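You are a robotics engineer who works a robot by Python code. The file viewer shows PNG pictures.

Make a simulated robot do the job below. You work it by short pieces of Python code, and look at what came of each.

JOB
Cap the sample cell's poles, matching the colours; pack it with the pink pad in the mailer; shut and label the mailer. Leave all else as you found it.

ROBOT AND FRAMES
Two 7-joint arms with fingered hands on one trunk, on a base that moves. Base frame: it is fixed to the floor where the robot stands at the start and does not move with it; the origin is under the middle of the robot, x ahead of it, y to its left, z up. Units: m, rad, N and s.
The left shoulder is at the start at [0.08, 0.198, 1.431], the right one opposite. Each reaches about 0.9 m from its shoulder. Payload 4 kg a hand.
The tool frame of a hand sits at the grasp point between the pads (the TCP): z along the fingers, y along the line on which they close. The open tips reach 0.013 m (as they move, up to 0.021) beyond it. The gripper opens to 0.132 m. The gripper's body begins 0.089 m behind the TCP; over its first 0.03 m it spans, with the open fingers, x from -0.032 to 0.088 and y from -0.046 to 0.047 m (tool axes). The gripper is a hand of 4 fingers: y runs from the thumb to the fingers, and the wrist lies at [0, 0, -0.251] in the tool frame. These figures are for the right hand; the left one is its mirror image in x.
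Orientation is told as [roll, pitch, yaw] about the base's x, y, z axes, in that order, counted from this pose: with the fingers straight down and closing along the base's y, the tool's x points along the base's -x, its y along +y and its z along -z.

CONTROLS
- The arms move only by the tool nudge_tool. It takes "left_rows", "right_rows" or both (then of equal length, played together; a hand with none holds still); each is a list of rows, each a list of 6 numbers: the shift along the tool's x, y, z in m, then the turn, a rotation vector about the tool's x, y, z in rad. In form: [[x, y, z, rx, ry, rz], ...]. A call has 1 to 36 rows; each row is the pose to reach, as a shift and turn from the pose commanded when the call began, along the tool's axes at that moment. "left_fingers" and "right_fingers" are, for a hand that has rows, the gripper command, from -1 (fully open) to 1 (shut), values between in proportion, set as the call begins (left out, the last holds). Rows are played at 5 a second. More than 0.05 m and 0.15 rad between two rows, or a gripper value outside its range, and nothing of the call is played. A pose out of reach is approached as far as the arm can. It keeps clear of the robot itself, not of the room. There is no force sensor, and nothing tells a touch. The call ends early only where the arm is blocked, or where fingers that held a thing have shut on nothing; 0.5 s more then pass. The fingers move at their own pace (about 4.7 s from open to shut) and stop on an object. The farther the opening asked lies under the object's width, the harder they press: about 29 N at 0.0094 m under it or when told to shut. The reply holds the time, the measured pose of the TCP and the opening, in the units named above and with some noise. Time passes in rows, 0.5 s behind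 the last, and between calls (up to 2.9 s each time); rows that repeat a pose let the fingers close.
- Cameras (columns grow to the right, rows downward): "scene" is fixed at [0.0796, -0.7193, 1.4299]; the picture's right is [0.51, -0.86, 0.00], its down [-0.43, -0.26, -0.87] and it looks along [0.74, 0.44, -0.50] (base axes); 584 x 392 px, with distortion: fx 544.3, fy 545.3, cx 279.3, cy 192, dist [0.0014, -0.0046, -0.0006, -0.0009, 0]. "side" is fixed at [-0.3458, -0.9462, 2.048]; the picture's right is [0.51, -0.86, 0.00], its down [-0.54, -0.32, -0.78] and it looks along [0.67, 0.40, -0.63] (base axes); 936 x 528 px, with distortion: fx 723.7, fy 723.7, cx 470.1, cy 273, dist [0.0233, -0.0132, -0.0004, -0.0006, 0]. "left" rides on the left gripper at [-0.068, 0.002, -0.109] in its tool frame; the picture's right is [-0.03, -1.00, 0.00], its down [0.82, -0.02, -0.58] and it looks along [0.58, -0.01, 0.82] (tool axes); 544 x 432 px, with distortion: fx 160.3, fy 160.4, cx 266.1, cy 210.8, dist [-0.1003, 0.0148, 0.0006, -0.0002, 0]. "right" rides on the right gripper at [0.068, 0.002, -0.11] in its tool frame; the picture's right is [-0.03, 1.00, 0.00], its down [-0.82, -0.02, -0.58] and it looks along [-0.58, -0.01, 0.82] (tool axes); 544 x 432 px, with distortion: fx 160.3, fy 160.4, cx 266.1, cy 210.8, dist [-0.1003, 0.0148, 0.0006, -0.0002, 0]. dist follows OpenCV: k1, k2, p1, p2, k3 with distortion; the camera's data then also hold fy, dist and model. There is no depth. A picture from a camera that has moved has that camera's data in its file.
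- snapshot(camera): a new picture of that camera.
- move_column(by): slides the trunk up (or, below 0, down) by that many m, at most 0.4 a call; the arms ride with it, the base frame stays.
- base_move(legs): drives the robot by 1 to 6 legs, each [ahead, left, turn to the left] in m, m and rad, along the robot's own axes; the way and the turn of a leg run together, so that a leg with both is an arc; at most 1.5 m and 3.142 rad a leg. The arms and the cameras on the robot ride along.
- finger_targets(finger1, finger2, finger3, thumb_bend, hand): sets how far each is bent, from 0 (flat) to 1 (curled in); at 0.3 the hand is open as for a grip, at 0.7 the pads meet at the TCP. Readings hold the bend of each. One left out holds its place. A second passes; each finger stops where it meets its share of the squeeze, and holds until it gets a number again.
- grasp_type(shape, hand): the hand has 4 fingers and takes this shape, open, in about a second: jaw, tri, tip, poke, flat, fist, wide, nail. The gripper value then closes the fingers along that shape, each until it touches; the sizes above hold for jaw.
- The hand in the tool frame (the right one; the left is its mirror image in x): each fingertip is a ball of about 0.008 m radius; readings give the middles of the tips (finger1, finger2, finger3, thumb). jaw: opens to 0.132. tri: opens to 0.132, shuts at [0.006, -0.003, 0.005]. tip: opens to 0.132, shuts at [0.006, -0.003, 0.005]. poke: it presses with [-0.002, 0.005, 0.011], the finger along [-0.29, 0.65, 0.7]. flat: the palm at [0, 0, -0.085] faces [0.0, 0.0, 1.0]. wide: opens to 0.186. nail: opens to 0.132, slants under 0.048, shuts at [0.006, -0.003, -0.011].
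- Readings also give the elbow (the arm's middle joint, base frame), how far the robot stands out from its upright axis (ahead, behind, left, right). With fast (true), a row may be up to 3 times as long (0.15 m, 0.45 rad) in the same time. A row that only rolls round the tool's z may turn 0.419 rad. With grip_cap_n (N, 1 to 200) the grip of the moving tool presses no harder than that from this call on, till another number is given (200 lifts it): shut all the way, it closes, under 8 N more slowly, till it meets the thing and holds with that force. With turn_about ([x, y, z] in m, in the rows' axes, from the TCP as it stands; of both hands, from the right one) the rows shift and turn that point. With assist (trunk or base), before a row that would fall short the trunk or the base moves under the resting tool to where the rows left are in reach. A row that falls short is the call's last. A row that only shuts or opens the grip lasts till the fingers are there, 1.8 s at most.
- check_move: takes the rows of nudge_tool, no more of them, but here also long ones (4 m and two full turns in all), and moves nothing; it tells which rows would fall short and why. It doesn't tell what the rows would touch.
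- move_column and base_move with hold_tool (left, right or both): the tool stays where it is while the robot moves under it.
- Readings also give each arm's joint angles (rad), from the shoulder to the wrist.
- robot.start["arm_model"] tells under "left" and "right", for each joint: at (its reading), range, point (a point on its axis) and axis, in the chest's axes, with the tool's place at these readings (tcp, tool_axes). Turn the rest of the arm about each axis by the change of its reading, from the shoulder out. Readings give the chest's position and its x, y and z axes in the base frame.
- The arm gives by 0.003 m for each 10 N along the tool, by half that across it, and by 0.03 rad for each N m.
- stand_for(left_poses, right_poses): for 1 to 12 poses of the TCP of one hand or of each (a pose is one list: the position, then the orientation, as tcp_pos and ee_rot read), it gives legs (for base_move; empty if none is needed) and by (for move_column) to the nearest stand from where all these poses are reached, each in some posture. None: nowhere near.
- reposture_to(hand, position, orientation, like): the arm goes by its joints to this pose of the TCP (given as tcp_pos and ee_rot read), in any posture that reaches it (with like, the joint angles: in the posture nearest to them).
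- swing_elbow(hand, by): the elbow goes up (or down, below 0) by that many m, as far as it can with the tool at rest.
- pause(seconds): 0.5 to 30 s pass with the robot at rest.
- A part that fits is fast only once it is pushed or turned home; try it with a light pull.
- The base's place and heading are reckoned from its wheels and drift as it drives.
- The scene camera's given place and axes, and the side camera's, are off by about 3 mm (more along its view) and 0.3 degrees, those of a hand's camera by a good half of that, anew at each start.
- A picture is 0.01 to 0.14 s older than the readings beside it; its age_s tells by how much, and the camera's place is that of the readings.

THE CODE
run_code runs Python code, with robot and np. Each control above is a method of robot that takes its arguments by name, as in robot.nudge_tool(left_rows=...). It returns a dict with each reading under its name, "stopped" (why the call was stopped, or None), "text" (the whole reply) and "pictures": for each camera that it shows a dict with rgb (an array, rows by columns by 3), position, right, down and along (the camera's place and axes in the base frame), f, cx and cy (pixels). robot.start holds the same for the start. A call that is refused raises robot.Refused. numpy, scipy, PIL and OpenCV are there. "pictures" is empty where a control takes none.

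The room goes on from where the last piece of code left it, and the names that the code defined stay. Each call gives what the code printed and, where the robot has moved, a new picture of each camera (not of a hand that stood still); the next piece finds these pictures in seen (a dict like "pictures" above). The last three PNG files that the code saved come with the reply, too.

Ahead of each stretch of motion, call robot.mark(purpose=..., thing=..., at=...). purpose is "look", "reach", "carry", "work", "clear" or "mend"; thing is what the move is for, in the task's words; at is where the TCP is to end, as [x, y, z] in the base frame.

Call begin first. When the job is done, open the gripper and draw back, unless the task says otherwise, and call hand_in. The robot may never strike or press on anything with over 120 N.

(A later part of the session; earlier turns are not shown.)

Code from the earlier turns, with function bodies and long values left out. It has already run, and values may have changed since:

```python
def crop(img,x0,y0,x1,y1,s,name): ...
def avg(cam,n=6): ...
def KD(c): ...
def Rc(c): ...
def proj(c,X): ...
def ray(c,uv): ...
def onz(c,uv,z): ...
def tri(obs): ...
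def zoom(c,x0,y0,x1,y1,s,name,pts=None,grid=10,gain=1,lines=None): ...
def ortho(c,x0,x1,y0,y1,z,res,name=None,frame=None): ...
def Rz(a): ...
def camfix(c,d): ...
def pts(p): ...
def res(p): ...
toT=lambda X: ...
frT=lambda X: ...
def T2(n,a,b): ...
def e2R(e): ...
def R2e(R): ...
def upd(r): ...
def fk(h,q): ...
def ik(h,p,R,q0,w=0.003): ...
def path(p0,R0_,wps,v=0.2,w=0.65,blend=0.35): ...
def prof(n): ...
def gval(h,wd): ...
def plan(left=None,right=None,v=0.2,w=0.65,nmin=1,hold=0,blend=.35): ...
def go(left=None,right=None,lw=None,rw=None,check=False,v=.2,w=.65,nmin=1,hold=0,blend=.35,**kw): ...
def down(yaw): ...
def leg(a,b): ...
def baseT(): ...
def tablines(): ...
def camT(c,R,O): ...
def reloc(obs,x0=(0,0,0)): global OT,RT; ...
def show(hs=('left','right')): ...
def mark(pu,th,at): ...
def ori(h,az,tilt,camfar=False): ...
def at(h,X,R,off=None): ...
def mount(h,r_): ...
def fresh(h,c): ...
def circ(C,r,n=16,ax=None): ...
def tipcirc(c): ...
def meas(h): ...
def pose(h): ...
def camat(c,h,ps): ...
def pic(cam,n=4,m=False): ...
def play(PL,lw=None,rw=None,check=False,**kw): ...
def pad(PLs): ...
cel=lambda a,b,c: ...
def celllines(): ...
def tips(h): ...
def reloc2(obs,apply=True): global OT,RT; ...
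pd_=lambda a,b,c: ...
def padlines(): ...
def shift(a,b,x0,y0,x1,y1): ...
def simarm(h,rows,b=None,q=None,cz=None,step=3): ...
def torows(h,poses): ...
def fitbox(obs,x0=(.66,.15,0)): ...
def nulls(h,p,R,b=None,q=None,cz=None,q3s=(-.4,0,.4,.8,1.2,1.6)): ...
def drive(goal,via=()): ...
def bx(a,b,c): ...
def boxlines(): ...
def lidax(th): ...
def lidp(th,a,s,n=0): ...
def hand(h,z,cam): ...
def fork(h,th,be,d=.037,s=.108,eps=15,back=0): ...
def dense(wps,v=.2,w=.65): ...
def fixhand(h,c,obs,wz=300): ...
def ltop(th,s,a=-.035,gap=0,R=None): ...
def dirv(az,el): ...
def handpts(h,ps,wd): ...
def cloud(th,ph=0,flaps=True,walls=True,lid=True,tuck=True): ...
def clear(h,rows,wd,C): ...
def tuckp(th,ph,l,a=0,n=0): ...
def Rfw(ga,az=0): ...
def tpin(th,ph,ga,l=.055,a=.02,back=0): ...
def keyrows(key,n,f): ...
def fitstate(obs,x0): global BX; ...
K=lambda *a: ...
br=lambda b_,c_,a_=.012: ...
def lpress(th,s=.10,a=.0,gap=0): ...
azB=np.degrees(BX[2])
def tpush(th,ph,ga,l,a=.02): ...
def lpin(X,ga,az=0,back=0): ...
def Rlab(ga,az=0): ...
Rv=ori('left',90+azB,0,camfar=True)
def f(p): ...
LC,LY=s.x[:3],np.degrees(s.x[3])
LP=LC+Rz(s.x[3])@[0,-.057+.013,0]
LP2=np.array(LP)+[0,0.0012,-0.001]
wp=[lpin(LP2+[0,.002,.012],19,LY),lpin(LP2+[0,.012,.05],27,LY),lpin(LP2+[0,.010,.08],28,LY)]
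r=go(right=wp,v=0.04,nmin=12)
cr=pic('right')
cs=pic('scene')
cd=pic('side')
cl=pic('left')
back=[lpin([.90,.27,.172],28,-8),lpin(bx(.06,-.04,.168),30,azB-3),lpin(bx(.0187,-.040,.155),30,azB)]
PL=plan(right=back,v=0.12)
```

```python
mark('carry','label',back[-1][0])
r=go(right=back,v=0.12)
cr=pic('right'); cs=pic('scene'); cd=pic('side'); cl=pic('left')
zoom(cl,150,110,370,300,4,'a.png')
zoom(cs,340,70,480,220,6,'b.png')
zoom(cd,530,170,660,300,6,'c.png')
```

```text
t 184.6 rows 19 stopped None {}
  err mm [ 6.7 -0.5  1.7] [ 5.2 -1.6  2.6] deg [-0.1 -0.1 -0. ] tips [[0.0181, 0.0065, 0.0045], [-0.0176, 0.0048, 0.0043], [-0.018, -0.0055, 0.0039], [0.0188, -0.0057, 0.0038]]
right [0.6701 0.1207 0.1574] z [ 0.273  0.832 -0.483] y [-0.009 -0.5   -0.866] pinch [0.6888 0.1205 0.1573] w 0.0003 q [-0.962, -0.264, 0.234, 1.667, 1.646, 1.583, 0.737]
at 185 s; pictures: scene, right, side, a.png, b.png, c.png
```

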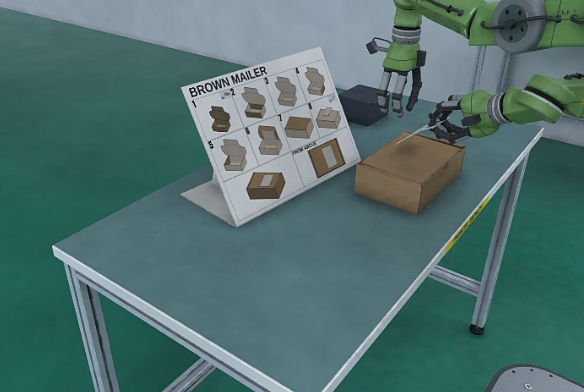

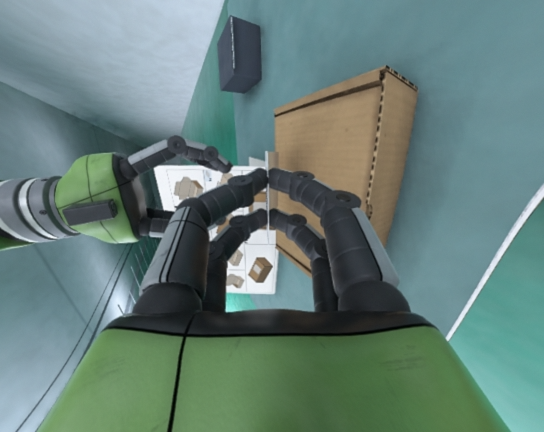

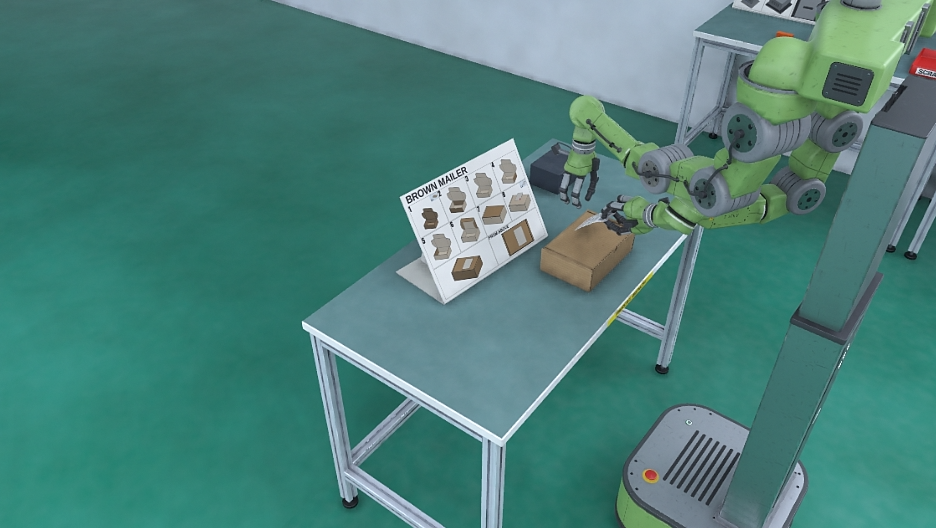

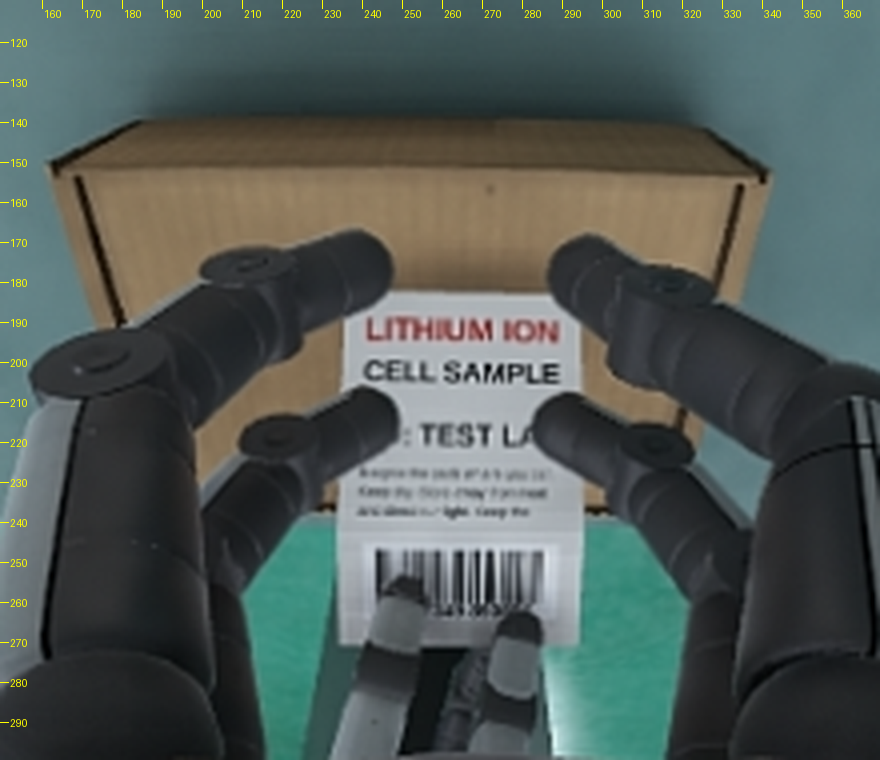

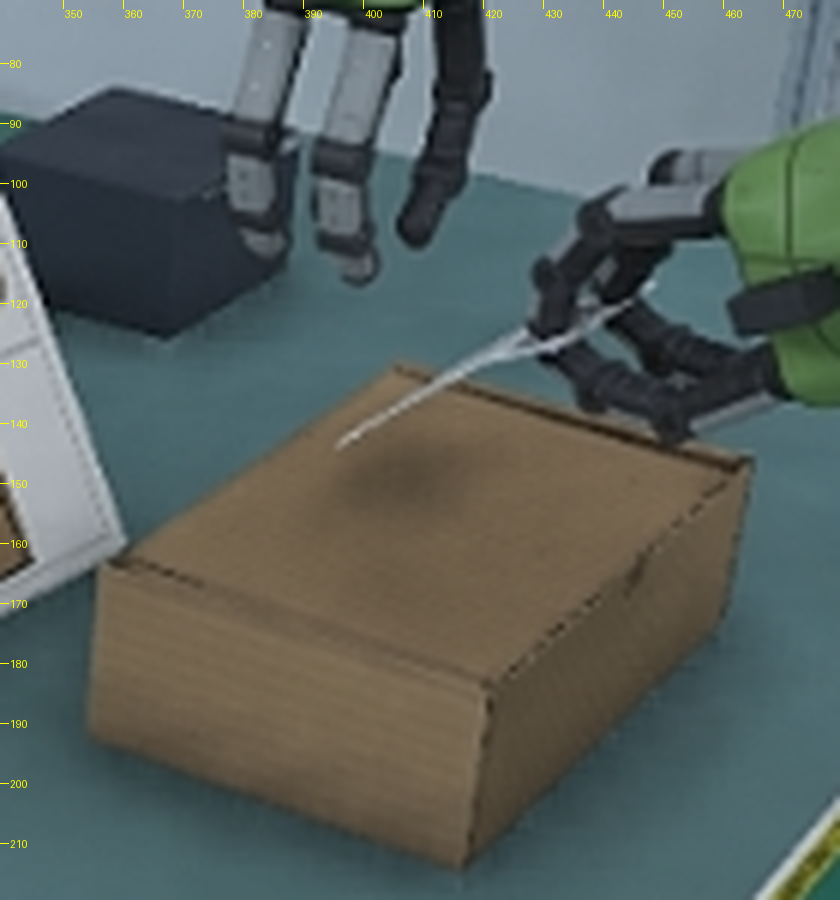

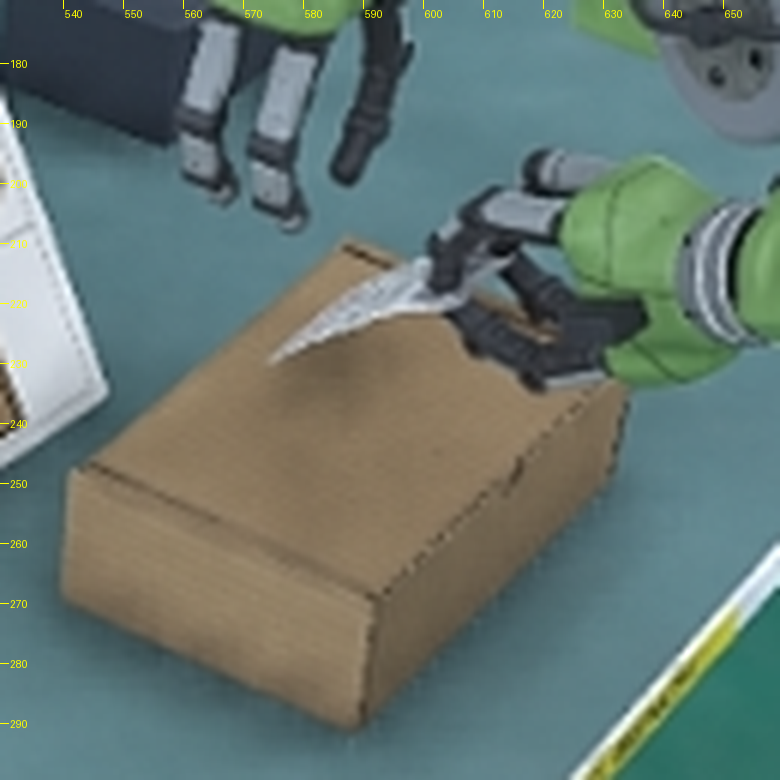

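```python
def tobox(P):
    c,s=np.cos(np.radians(azB)),np.sin(np.radians(azB)); o=bx(0,0,0); d=np.array(P[:3])-o
    return np.array([c*d[0]+s*d[1],-s*d[0]+c*d[1],d[2]])
res=tri([(cl,(235.6,181.8)),(cs,(395.2,144.4)),(cd,(573.8,230.4))]); print(res)
P=res[0] if isinstance(res,tuple) else res
print('far-left',tobox(P))
for uv in [(235.6,181.8),(294.6,183.0)]: print(tobox(onz(cl,uv,P[2])))
for uv in [(234.0,270.6),(294.2,271.2)]: print('front',tobox(onz(cl,uv,0.161)))
for uv in [(161.5,150.5),(342,152.5)]: print('box back',tobox(onz(cl,uv,0.0745)))
print('box front', tobox(onz(cl,(228,238.5),0.074)),tobox(onz(cl,(300,238.5),0.074)))
tgt=[bx(.0187+sa*.038,-.002+sb*.057,.0738) for sa,sb in[(-1,-1),(1,-1),(1,1),(-1,1)]]
TL=[(tgt[i],tgt[(i+1)%4]) for i in range(4)]
zoom(cl,150,110,370,300,4,'a.png',lines=boxlines()+TL)
zoom(cl,100,10,250,100,6,'b.png')
zoom(cs,340,70,480,220,6,'c.png',lines=boxlines()+TL)
```

```text
(array([0.6334, 0.204 , 0.0953]), [array([-0. ,  0.2]), array([-0.6,  0.2]), array([ 0.4, -0.1])])
far-left [-0.0207  0.0385  0.0953]
[-0.0207  0.0387  0.0953]
[0.0556 0.039  0.0953]
front [-0.021  -0.0568  0.161 ]
front [ 0.0582 -0.0559  0.161 ]
box back [-0.1213  0.0738  0.0745]
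box back [0.1174 0.0757 0.0745]
box front [-0.0487 -0.0859  0.074 ] [ 0.0844 -0.0822  0.074 ]
at 185 s; pictures: a.png, b.png, c.png
```

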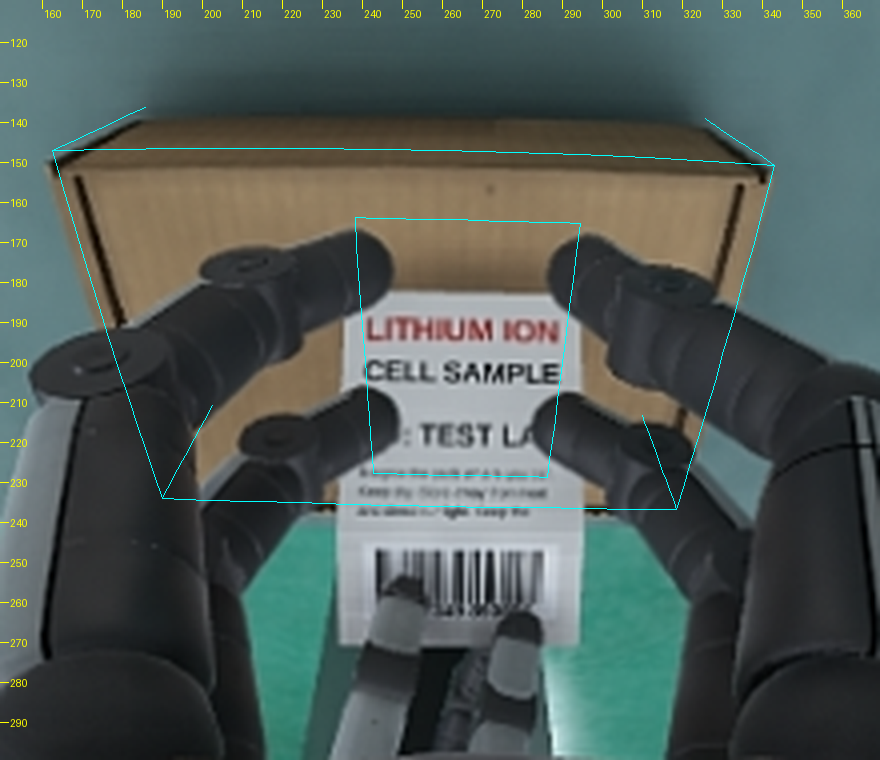

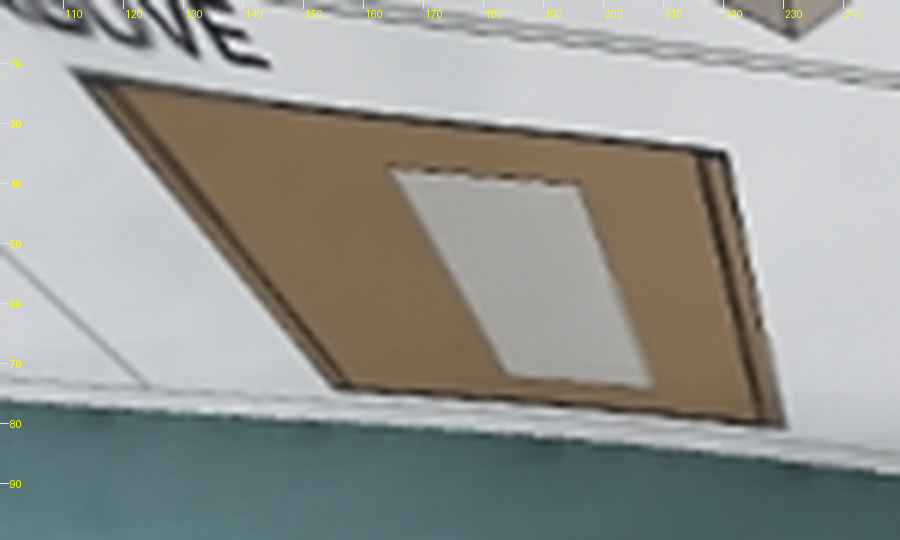

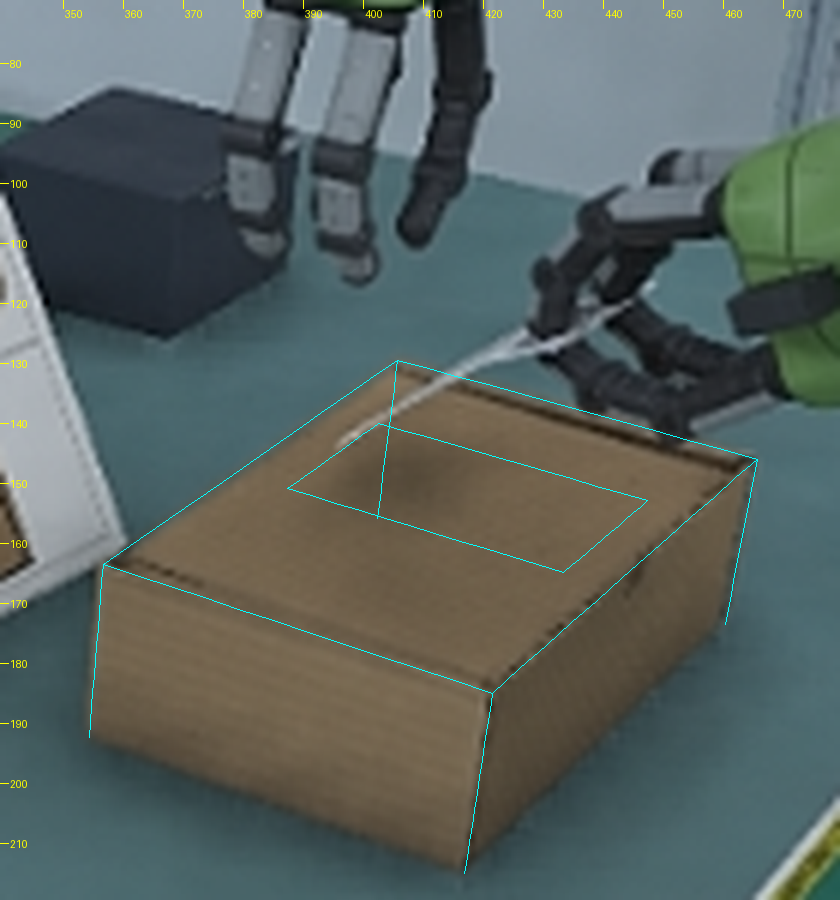

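```python
import cv2
im=np.array(cl['rgb']).astype(float)
g=im.mean(2)
col=np.concatenate([g[178:275,237:240],g[178:275,289:293]],1)
print(np.round(np.max(col,1)).astype(int).tolist())
zoom(cr,230,130,310,260,7,'a.png',gain=1.5)
zoom(cd,565,200,630,240,14,'b.png')
zoom(cs,388,108,455,150,14,'c.png')
A0=.0180
lay=[lpin(bx(A0,-.0268,.136),30,azB+.3),lpin(bx(A0,-.0365,.117),30,azB+.3),lpin(bx(A0,-.0410,.099),30,azB+.3)]
PL=plan(right=lay,v=0.04)
print(len(PL['right']))
CL=cloud(0,90,tuck=False,flaps=False)
print(clear('right',PL['right'],0.0,CL)); print(clear('right',PL['right'],0.016,CL))
```

```text
[48, 48, 49, 49, 56, 65, 70, 80, 137, 177, 182, 186, 186, 182, 183, 184, 182, 181, 179, 179, 179, 180, 183, 179, 183, 179, 179, 181, 183, 180, 125, 51, 39, 42, 43, 44, 48, 51, 54, 60, 66, 70, 73, 75, 74, 74, 68, 100, 164, 182, 182, 180, 178, 176, 174, 172, 173, 175, 173, 179, 177, 182, 177, 176, 176, 187, 186, 187, 197, 199, 200, 205, 202, 200, 199, 196, 194, 192, 191, 186, 179, 178, 176, 174, 169, 167, 164, 162, 158, 157, 155, 154, 155, 141, 130, 132, 134]
10
[56, 51, 45, 38, 32, 25, 18, 11, 6, 3]
[52, 48, 41, 35, 28, 21, 14, 7, 1, -1]
at 185 s; pictures: a.png, b.png, c.png
```

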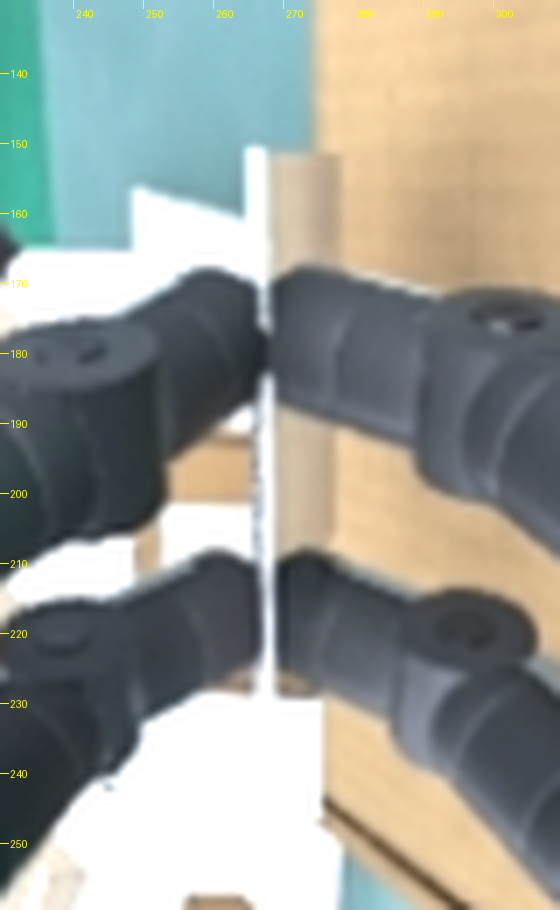

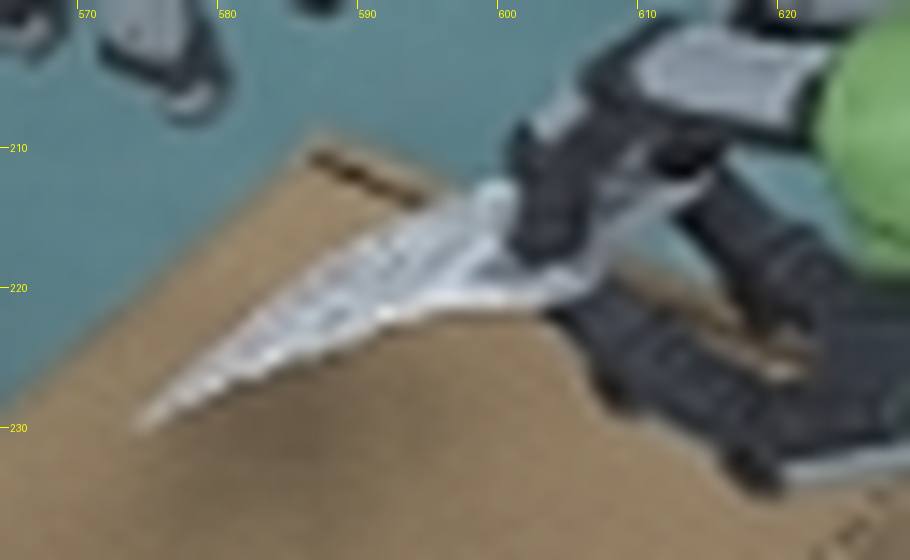

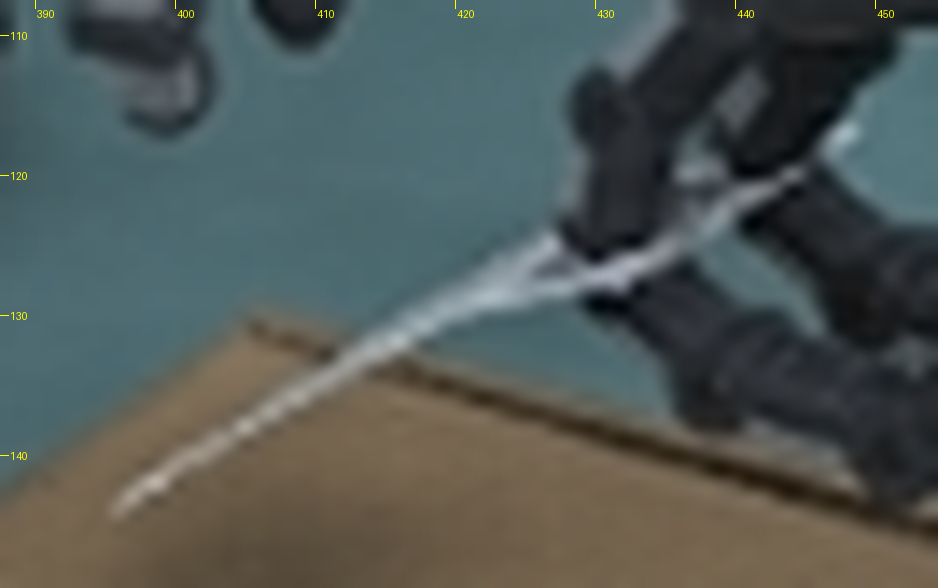

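```python
from scipy.spatial.transform import Rotation as Rot
ea=bx(1,0,0)-bx(0,0,0); eb=bx(0,1,0)-bx(0,0,0)
def lidh(b): return 0.0733+b*(0.0025/0.1556)
def ldab(b,gap,t=-0.9,a=.0180):
    # b: place of the near pair; gap: ball underside over lid
    R=Rot.from_rotvec(ea*np.radians(t)).as_matrix()@Rv
    X=bx(a,b,lidh(b)+0.008+gap)
    s=np.sign(-(R[:,0]@eb))
    return (X-R@np.array([s*0.018,0,0.005]),R)
lay=[lpin(bx(A0,-.0268,.136),30,azB+.3),lpin(bx(A0,-.0360,.118),30,azB+.3),lpin(bx(A0,-.0402,.103),30,azB+.3)]
L1=ldab(.041,.018,6); print(L1[0],L1[1][:,2])
mark('carry','label',lay[-1][0])
r=go(right=lay,left=[L1],lw=0.036,v=0.04,blend=0.004)
cr=pic('right'); cs=pic('scene'); cd=pic('side'); cl=pic('left')
zoom(cl,130,100,400,330,3.5,'a.png',lines=boxlines()+TL)
zoom(cs,340,70,480,220,6,'b.png',lines=TL)
zoom(cr,200,60,400,300,4,'c.png')
```

```text
[0.6725 0.2232 0.1068] [ 0.0018  0.1045 -0.9945]
t 187.8 rows 11 stopped None {}
  err mm [3.2 0.1 0.4] [ 4.2 -0.7 -1. ] deg [-0.1 -0.5 -0.1] tips [[-0.0187, 0.0263, 0.0051], [0.0182, 0.0259, 0.0066], [0.0186, -0.0268, 0.0044], [-0.0191, -0.0257, 0.0047]]
  err mm [ 8.1 -1.1  1.5] [ 7.5 -2.1  1.2] deg [-0.2 -0.1  0.1] tips [[0.0181, 0.0065, 0.0045], [-0.0176, 0.0048, 0.0043], [-0.018, -0.0055, 0.0039], [0.0188, -0.0057, 0.0038]]
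left [0.6725 0.2232 0.1068] z [ 0.002  0.105 -0.995] y [-1.     0.017  0.   ] pinch [0.6728 0.2416 0.1037] w 0.0356 q [-0.438, 0.26, 0.641, 0.679, 2.545, 1.784, -1.677]
right [0.6694 0.1205 0.1054] z [ 0.269  0.833 -0.483] y [-0.006 -0.5   -0.866] pinch [0.6881 0.1204 0.1053] w 0.0003 q [-0.963, -0.208, 0.15, 1.531, 1.649, 1.47, 0.923]
at 188 s; pictures: scene, right, left, side, a.png, b.png, c.png
```

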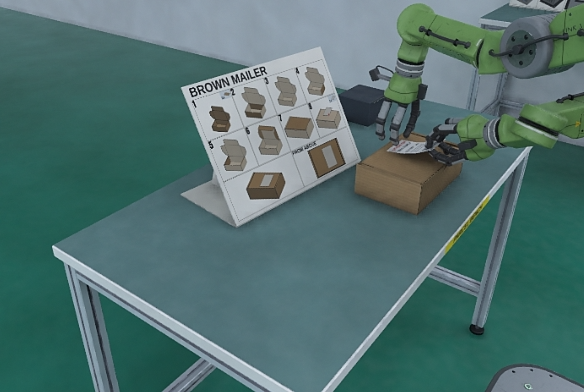

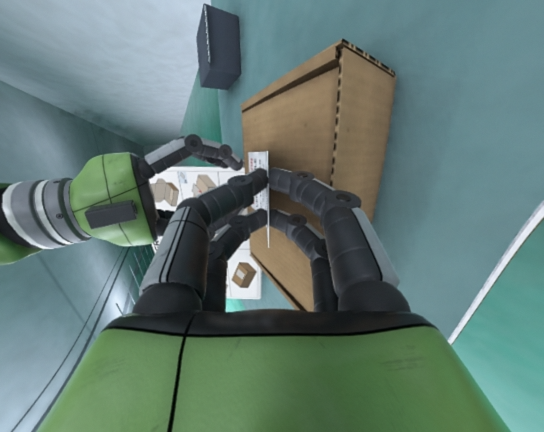

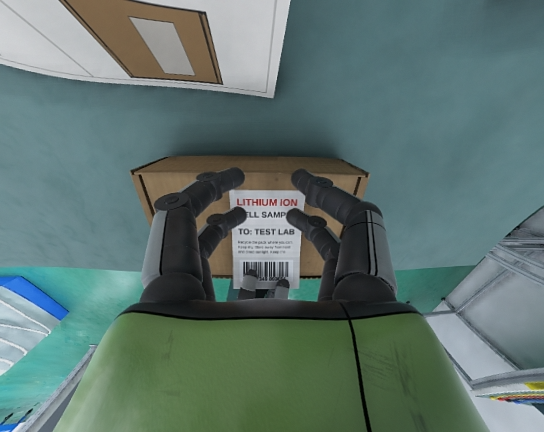

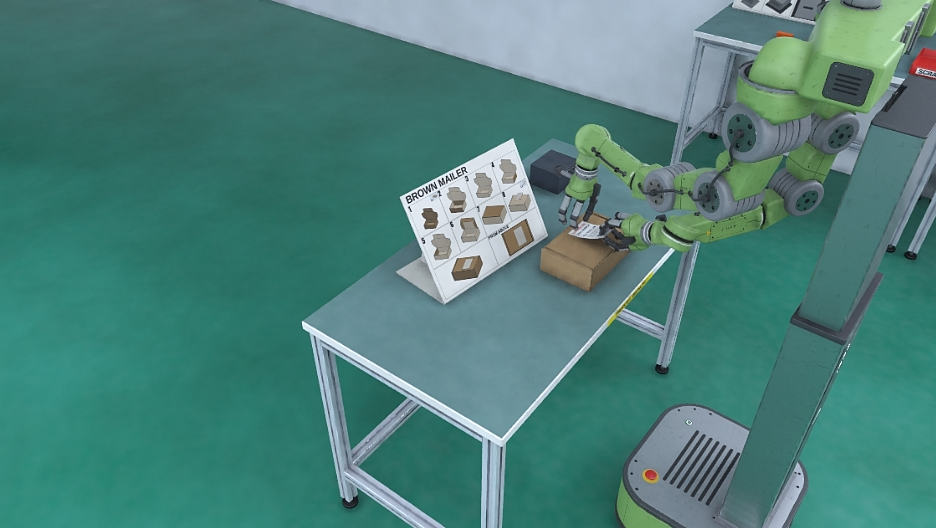

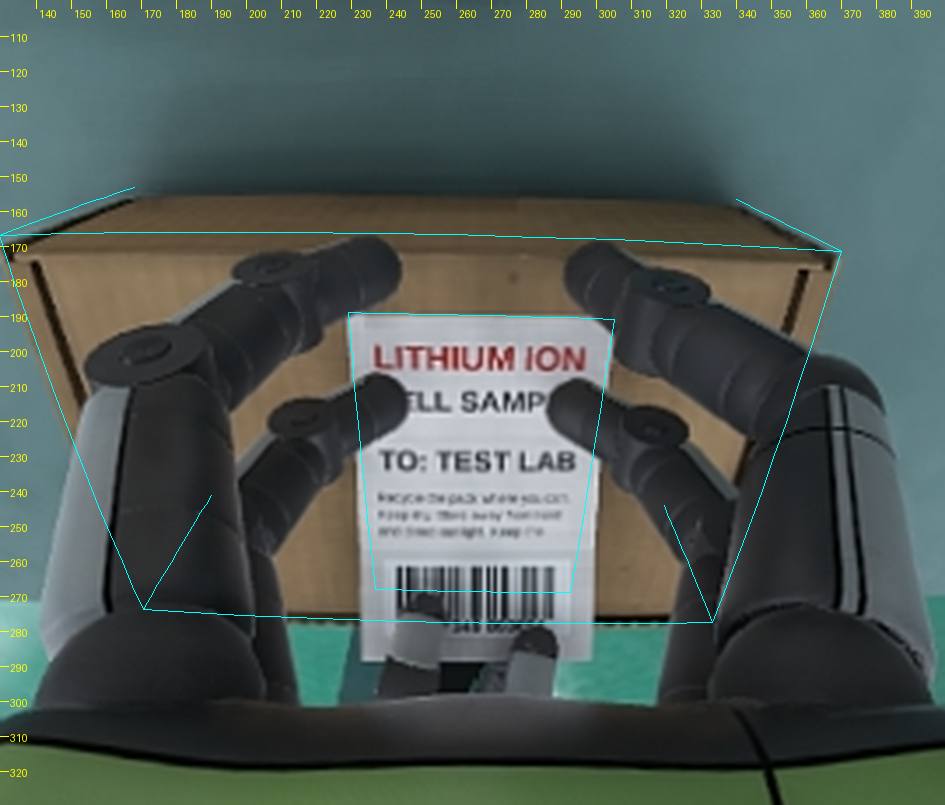

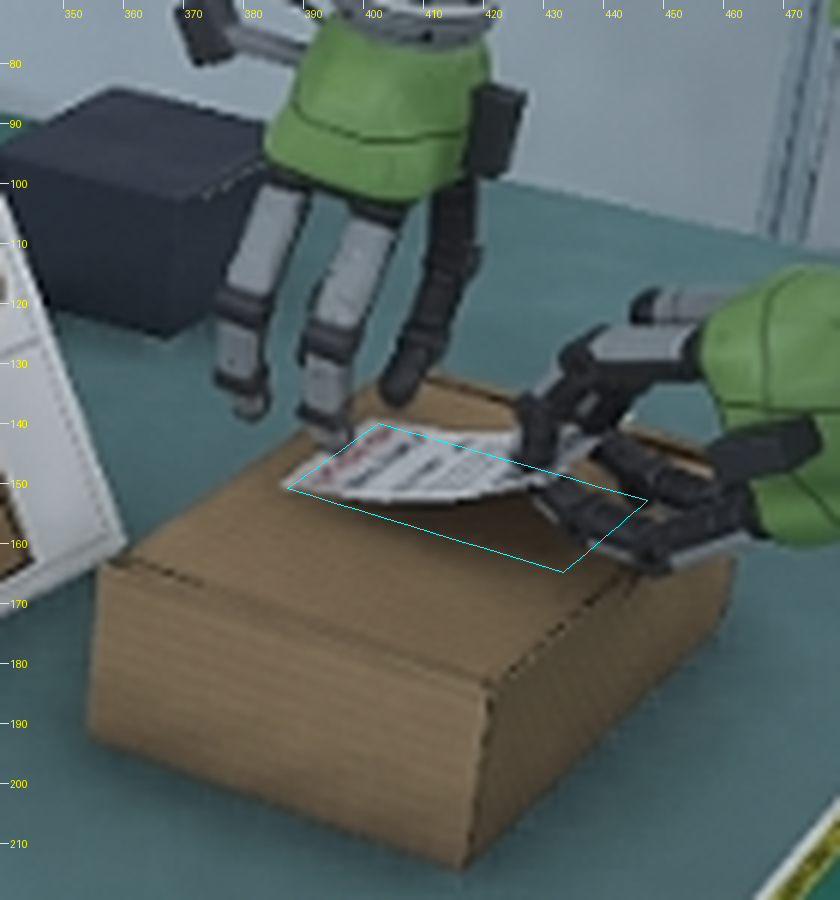

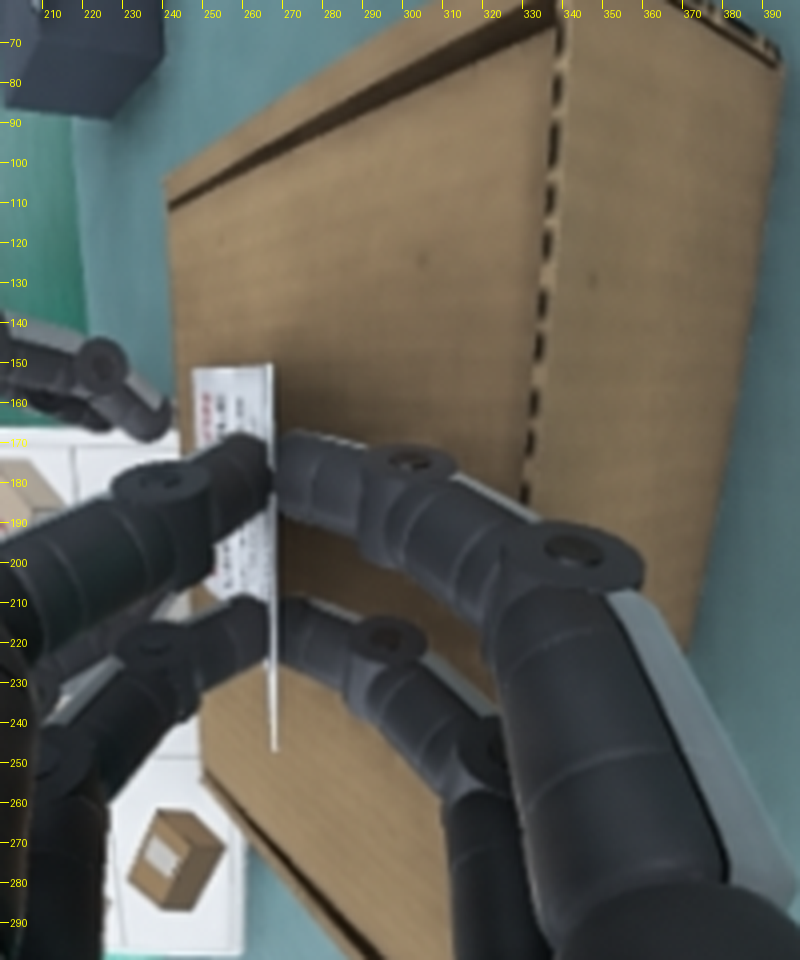

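```python
L2=ldab(.043,-.003,6)
mark('work','label',L2[0])
r=go(left=[L2],v=0.025,nmin=5,hold=1)
cr=pic('right'); cs=pic('scene'); cl=pic('left')
zoom(cl,130,100,400,330,3.5,'a.png')
zoom(cs,340,70,480,220,6,'b.png',lines=TL)
zoom(cr,200,100,320,260,6,'c.png')
```

```text
t 189.5 rows 8 stopped None {}
  err mm [ 5.7 -1.1  6.7] [ 5.3 -2.3  5.8] deg [-0.2 -0.4 -0.1] tips [[-0.0187, 0.0263, 0.0051], [0.0179, 0.0264, 0.0049], [0.0179, -0.0255, 0.0044], [-0.0191, -0.0257, 0.0047]]
left [0.6725 0.2252 0.0858] z [ 0.002  0.105 -0.995] y [-1.     0.017 -0.   ] pinch [0.6728 0.2436 0.0828] w 0.0367 q [-0.438, 0.307, 0.574, 0.644, 2.574, 1.723, -1.648]
at 190 s; pictures: scene, left, side, a.png, b.png, c.png
```

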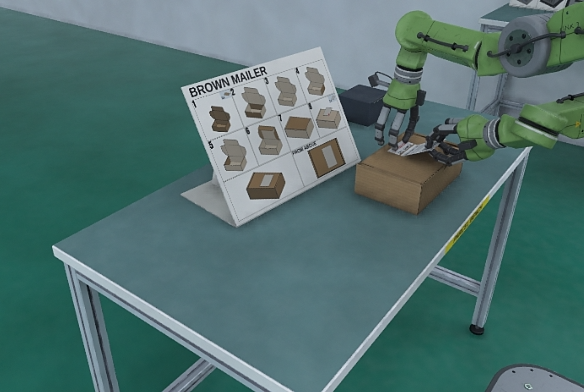

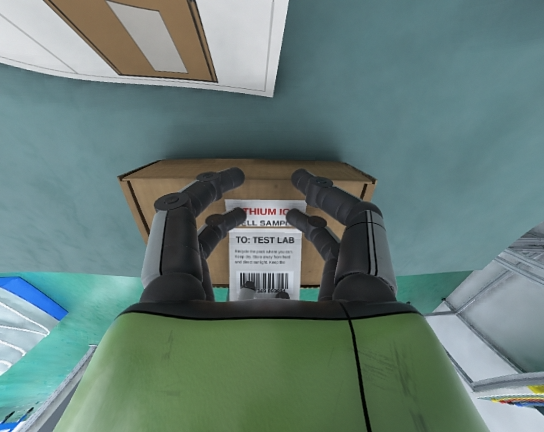

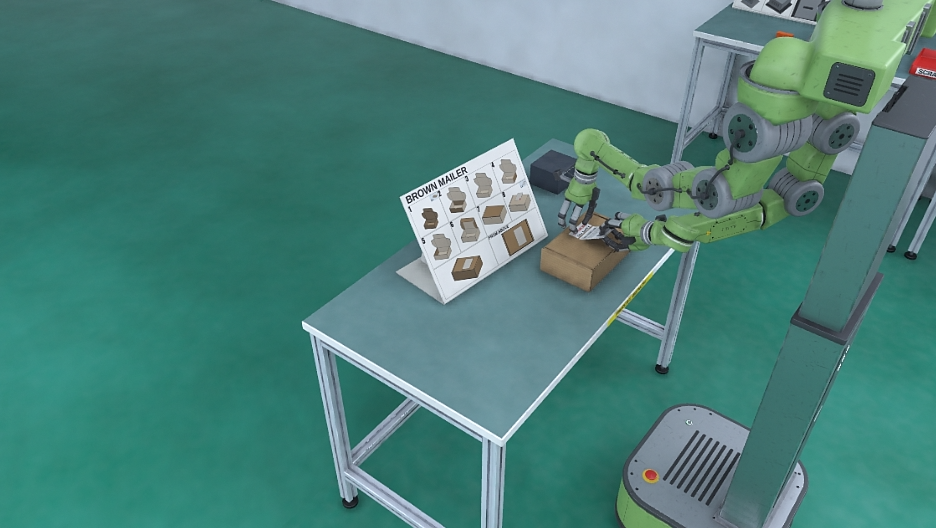

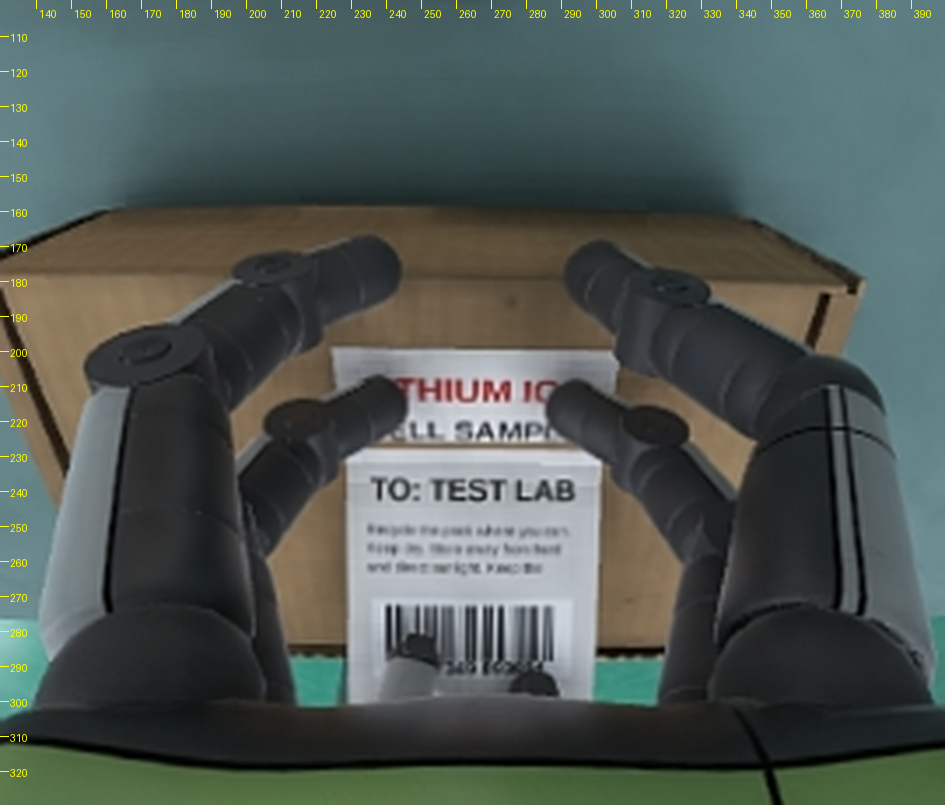

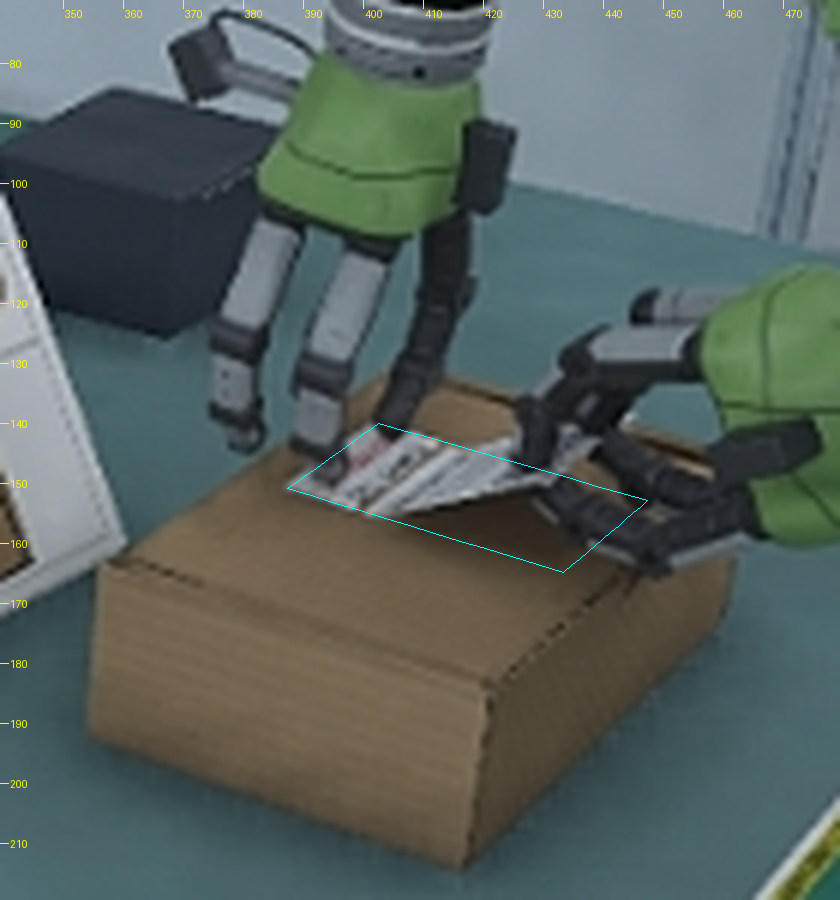

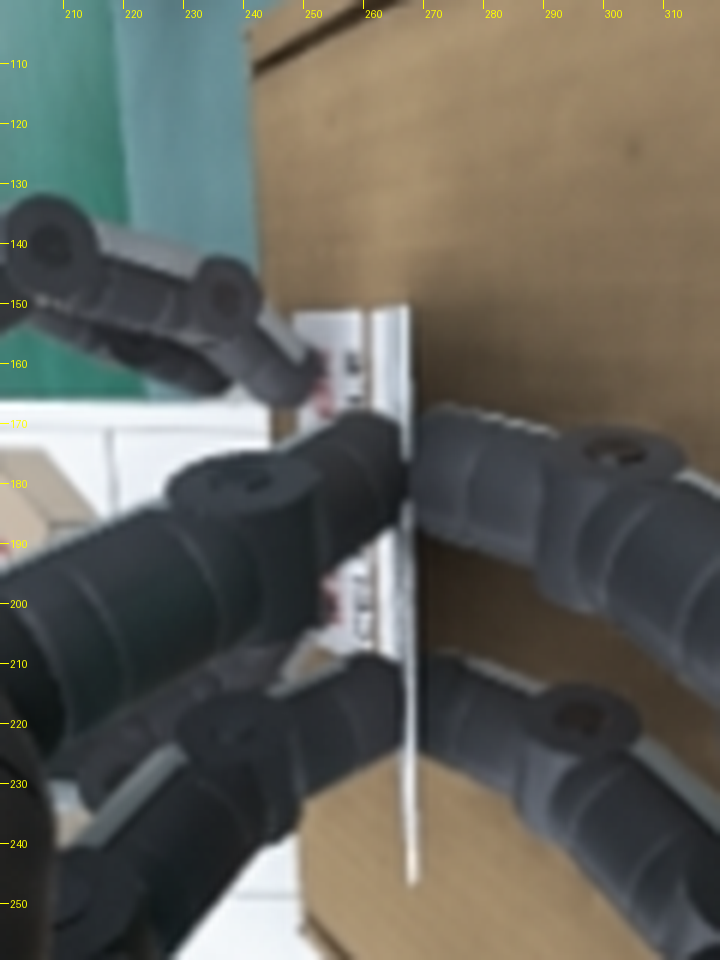

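```python
X0=bx(A0,-.0402,.103)
out=[lpin(X0-eb*0.028+[0,0,.004],30,azB+.3),lpin(X0-eb*0.07+ea*0.02+[0,0,.025],30,azB+.3)]
PLr=plan(right=out,v=0.06)
rows=[pose('right')]*3+list(PLr['right'])
print(clear('right',rows,0.016,CL))
PL={'right':rows}
if play(PL,None,0.016,check=True):
    mark('clear','label',out[-1][0])
    r=play(PL,None,0.016)
cr=pic('right'); cs=pic('scene'); cl=pic('left')
zoom(cl,130,100,400,330,3.5,'a.png')
zoom(cs,340,70,480,220,6,'b.png',lines=TL)
zoom(cr,200,80,340,240,6,'c.png')
```

```text
[2, 2, 2, 3, 4, 6, 10, 16, 24, 33, 40, 43]
12 every row is in reach
t 193.8 rows 12 stopped None {}
  err mm [ 6.4 -2.2  1.9] [ 7.7 -2.2  2.8] deg [-0.2  0.1  0.1] tips [[0.0185, 0.0161, 0.0052], [-0.0185, 0.0156, 0.005], [-0.0179, -0.016, 0.0042], [0.0189, -0.0166, 0.0058]]
right [0.6882 0.0501 0.1304] z [ 0.269  0.833 -0.483] y [-0.006 -0.5   -0.866] pinch [0.7069 0.0501 0.1303] w 0.0174 q [-1.15, -0.405, 0.206, 1.73, 1.553, 1.717, 0.864]
at 194 s; pictures: scene, right, side, a.png, b.png, c.png
```

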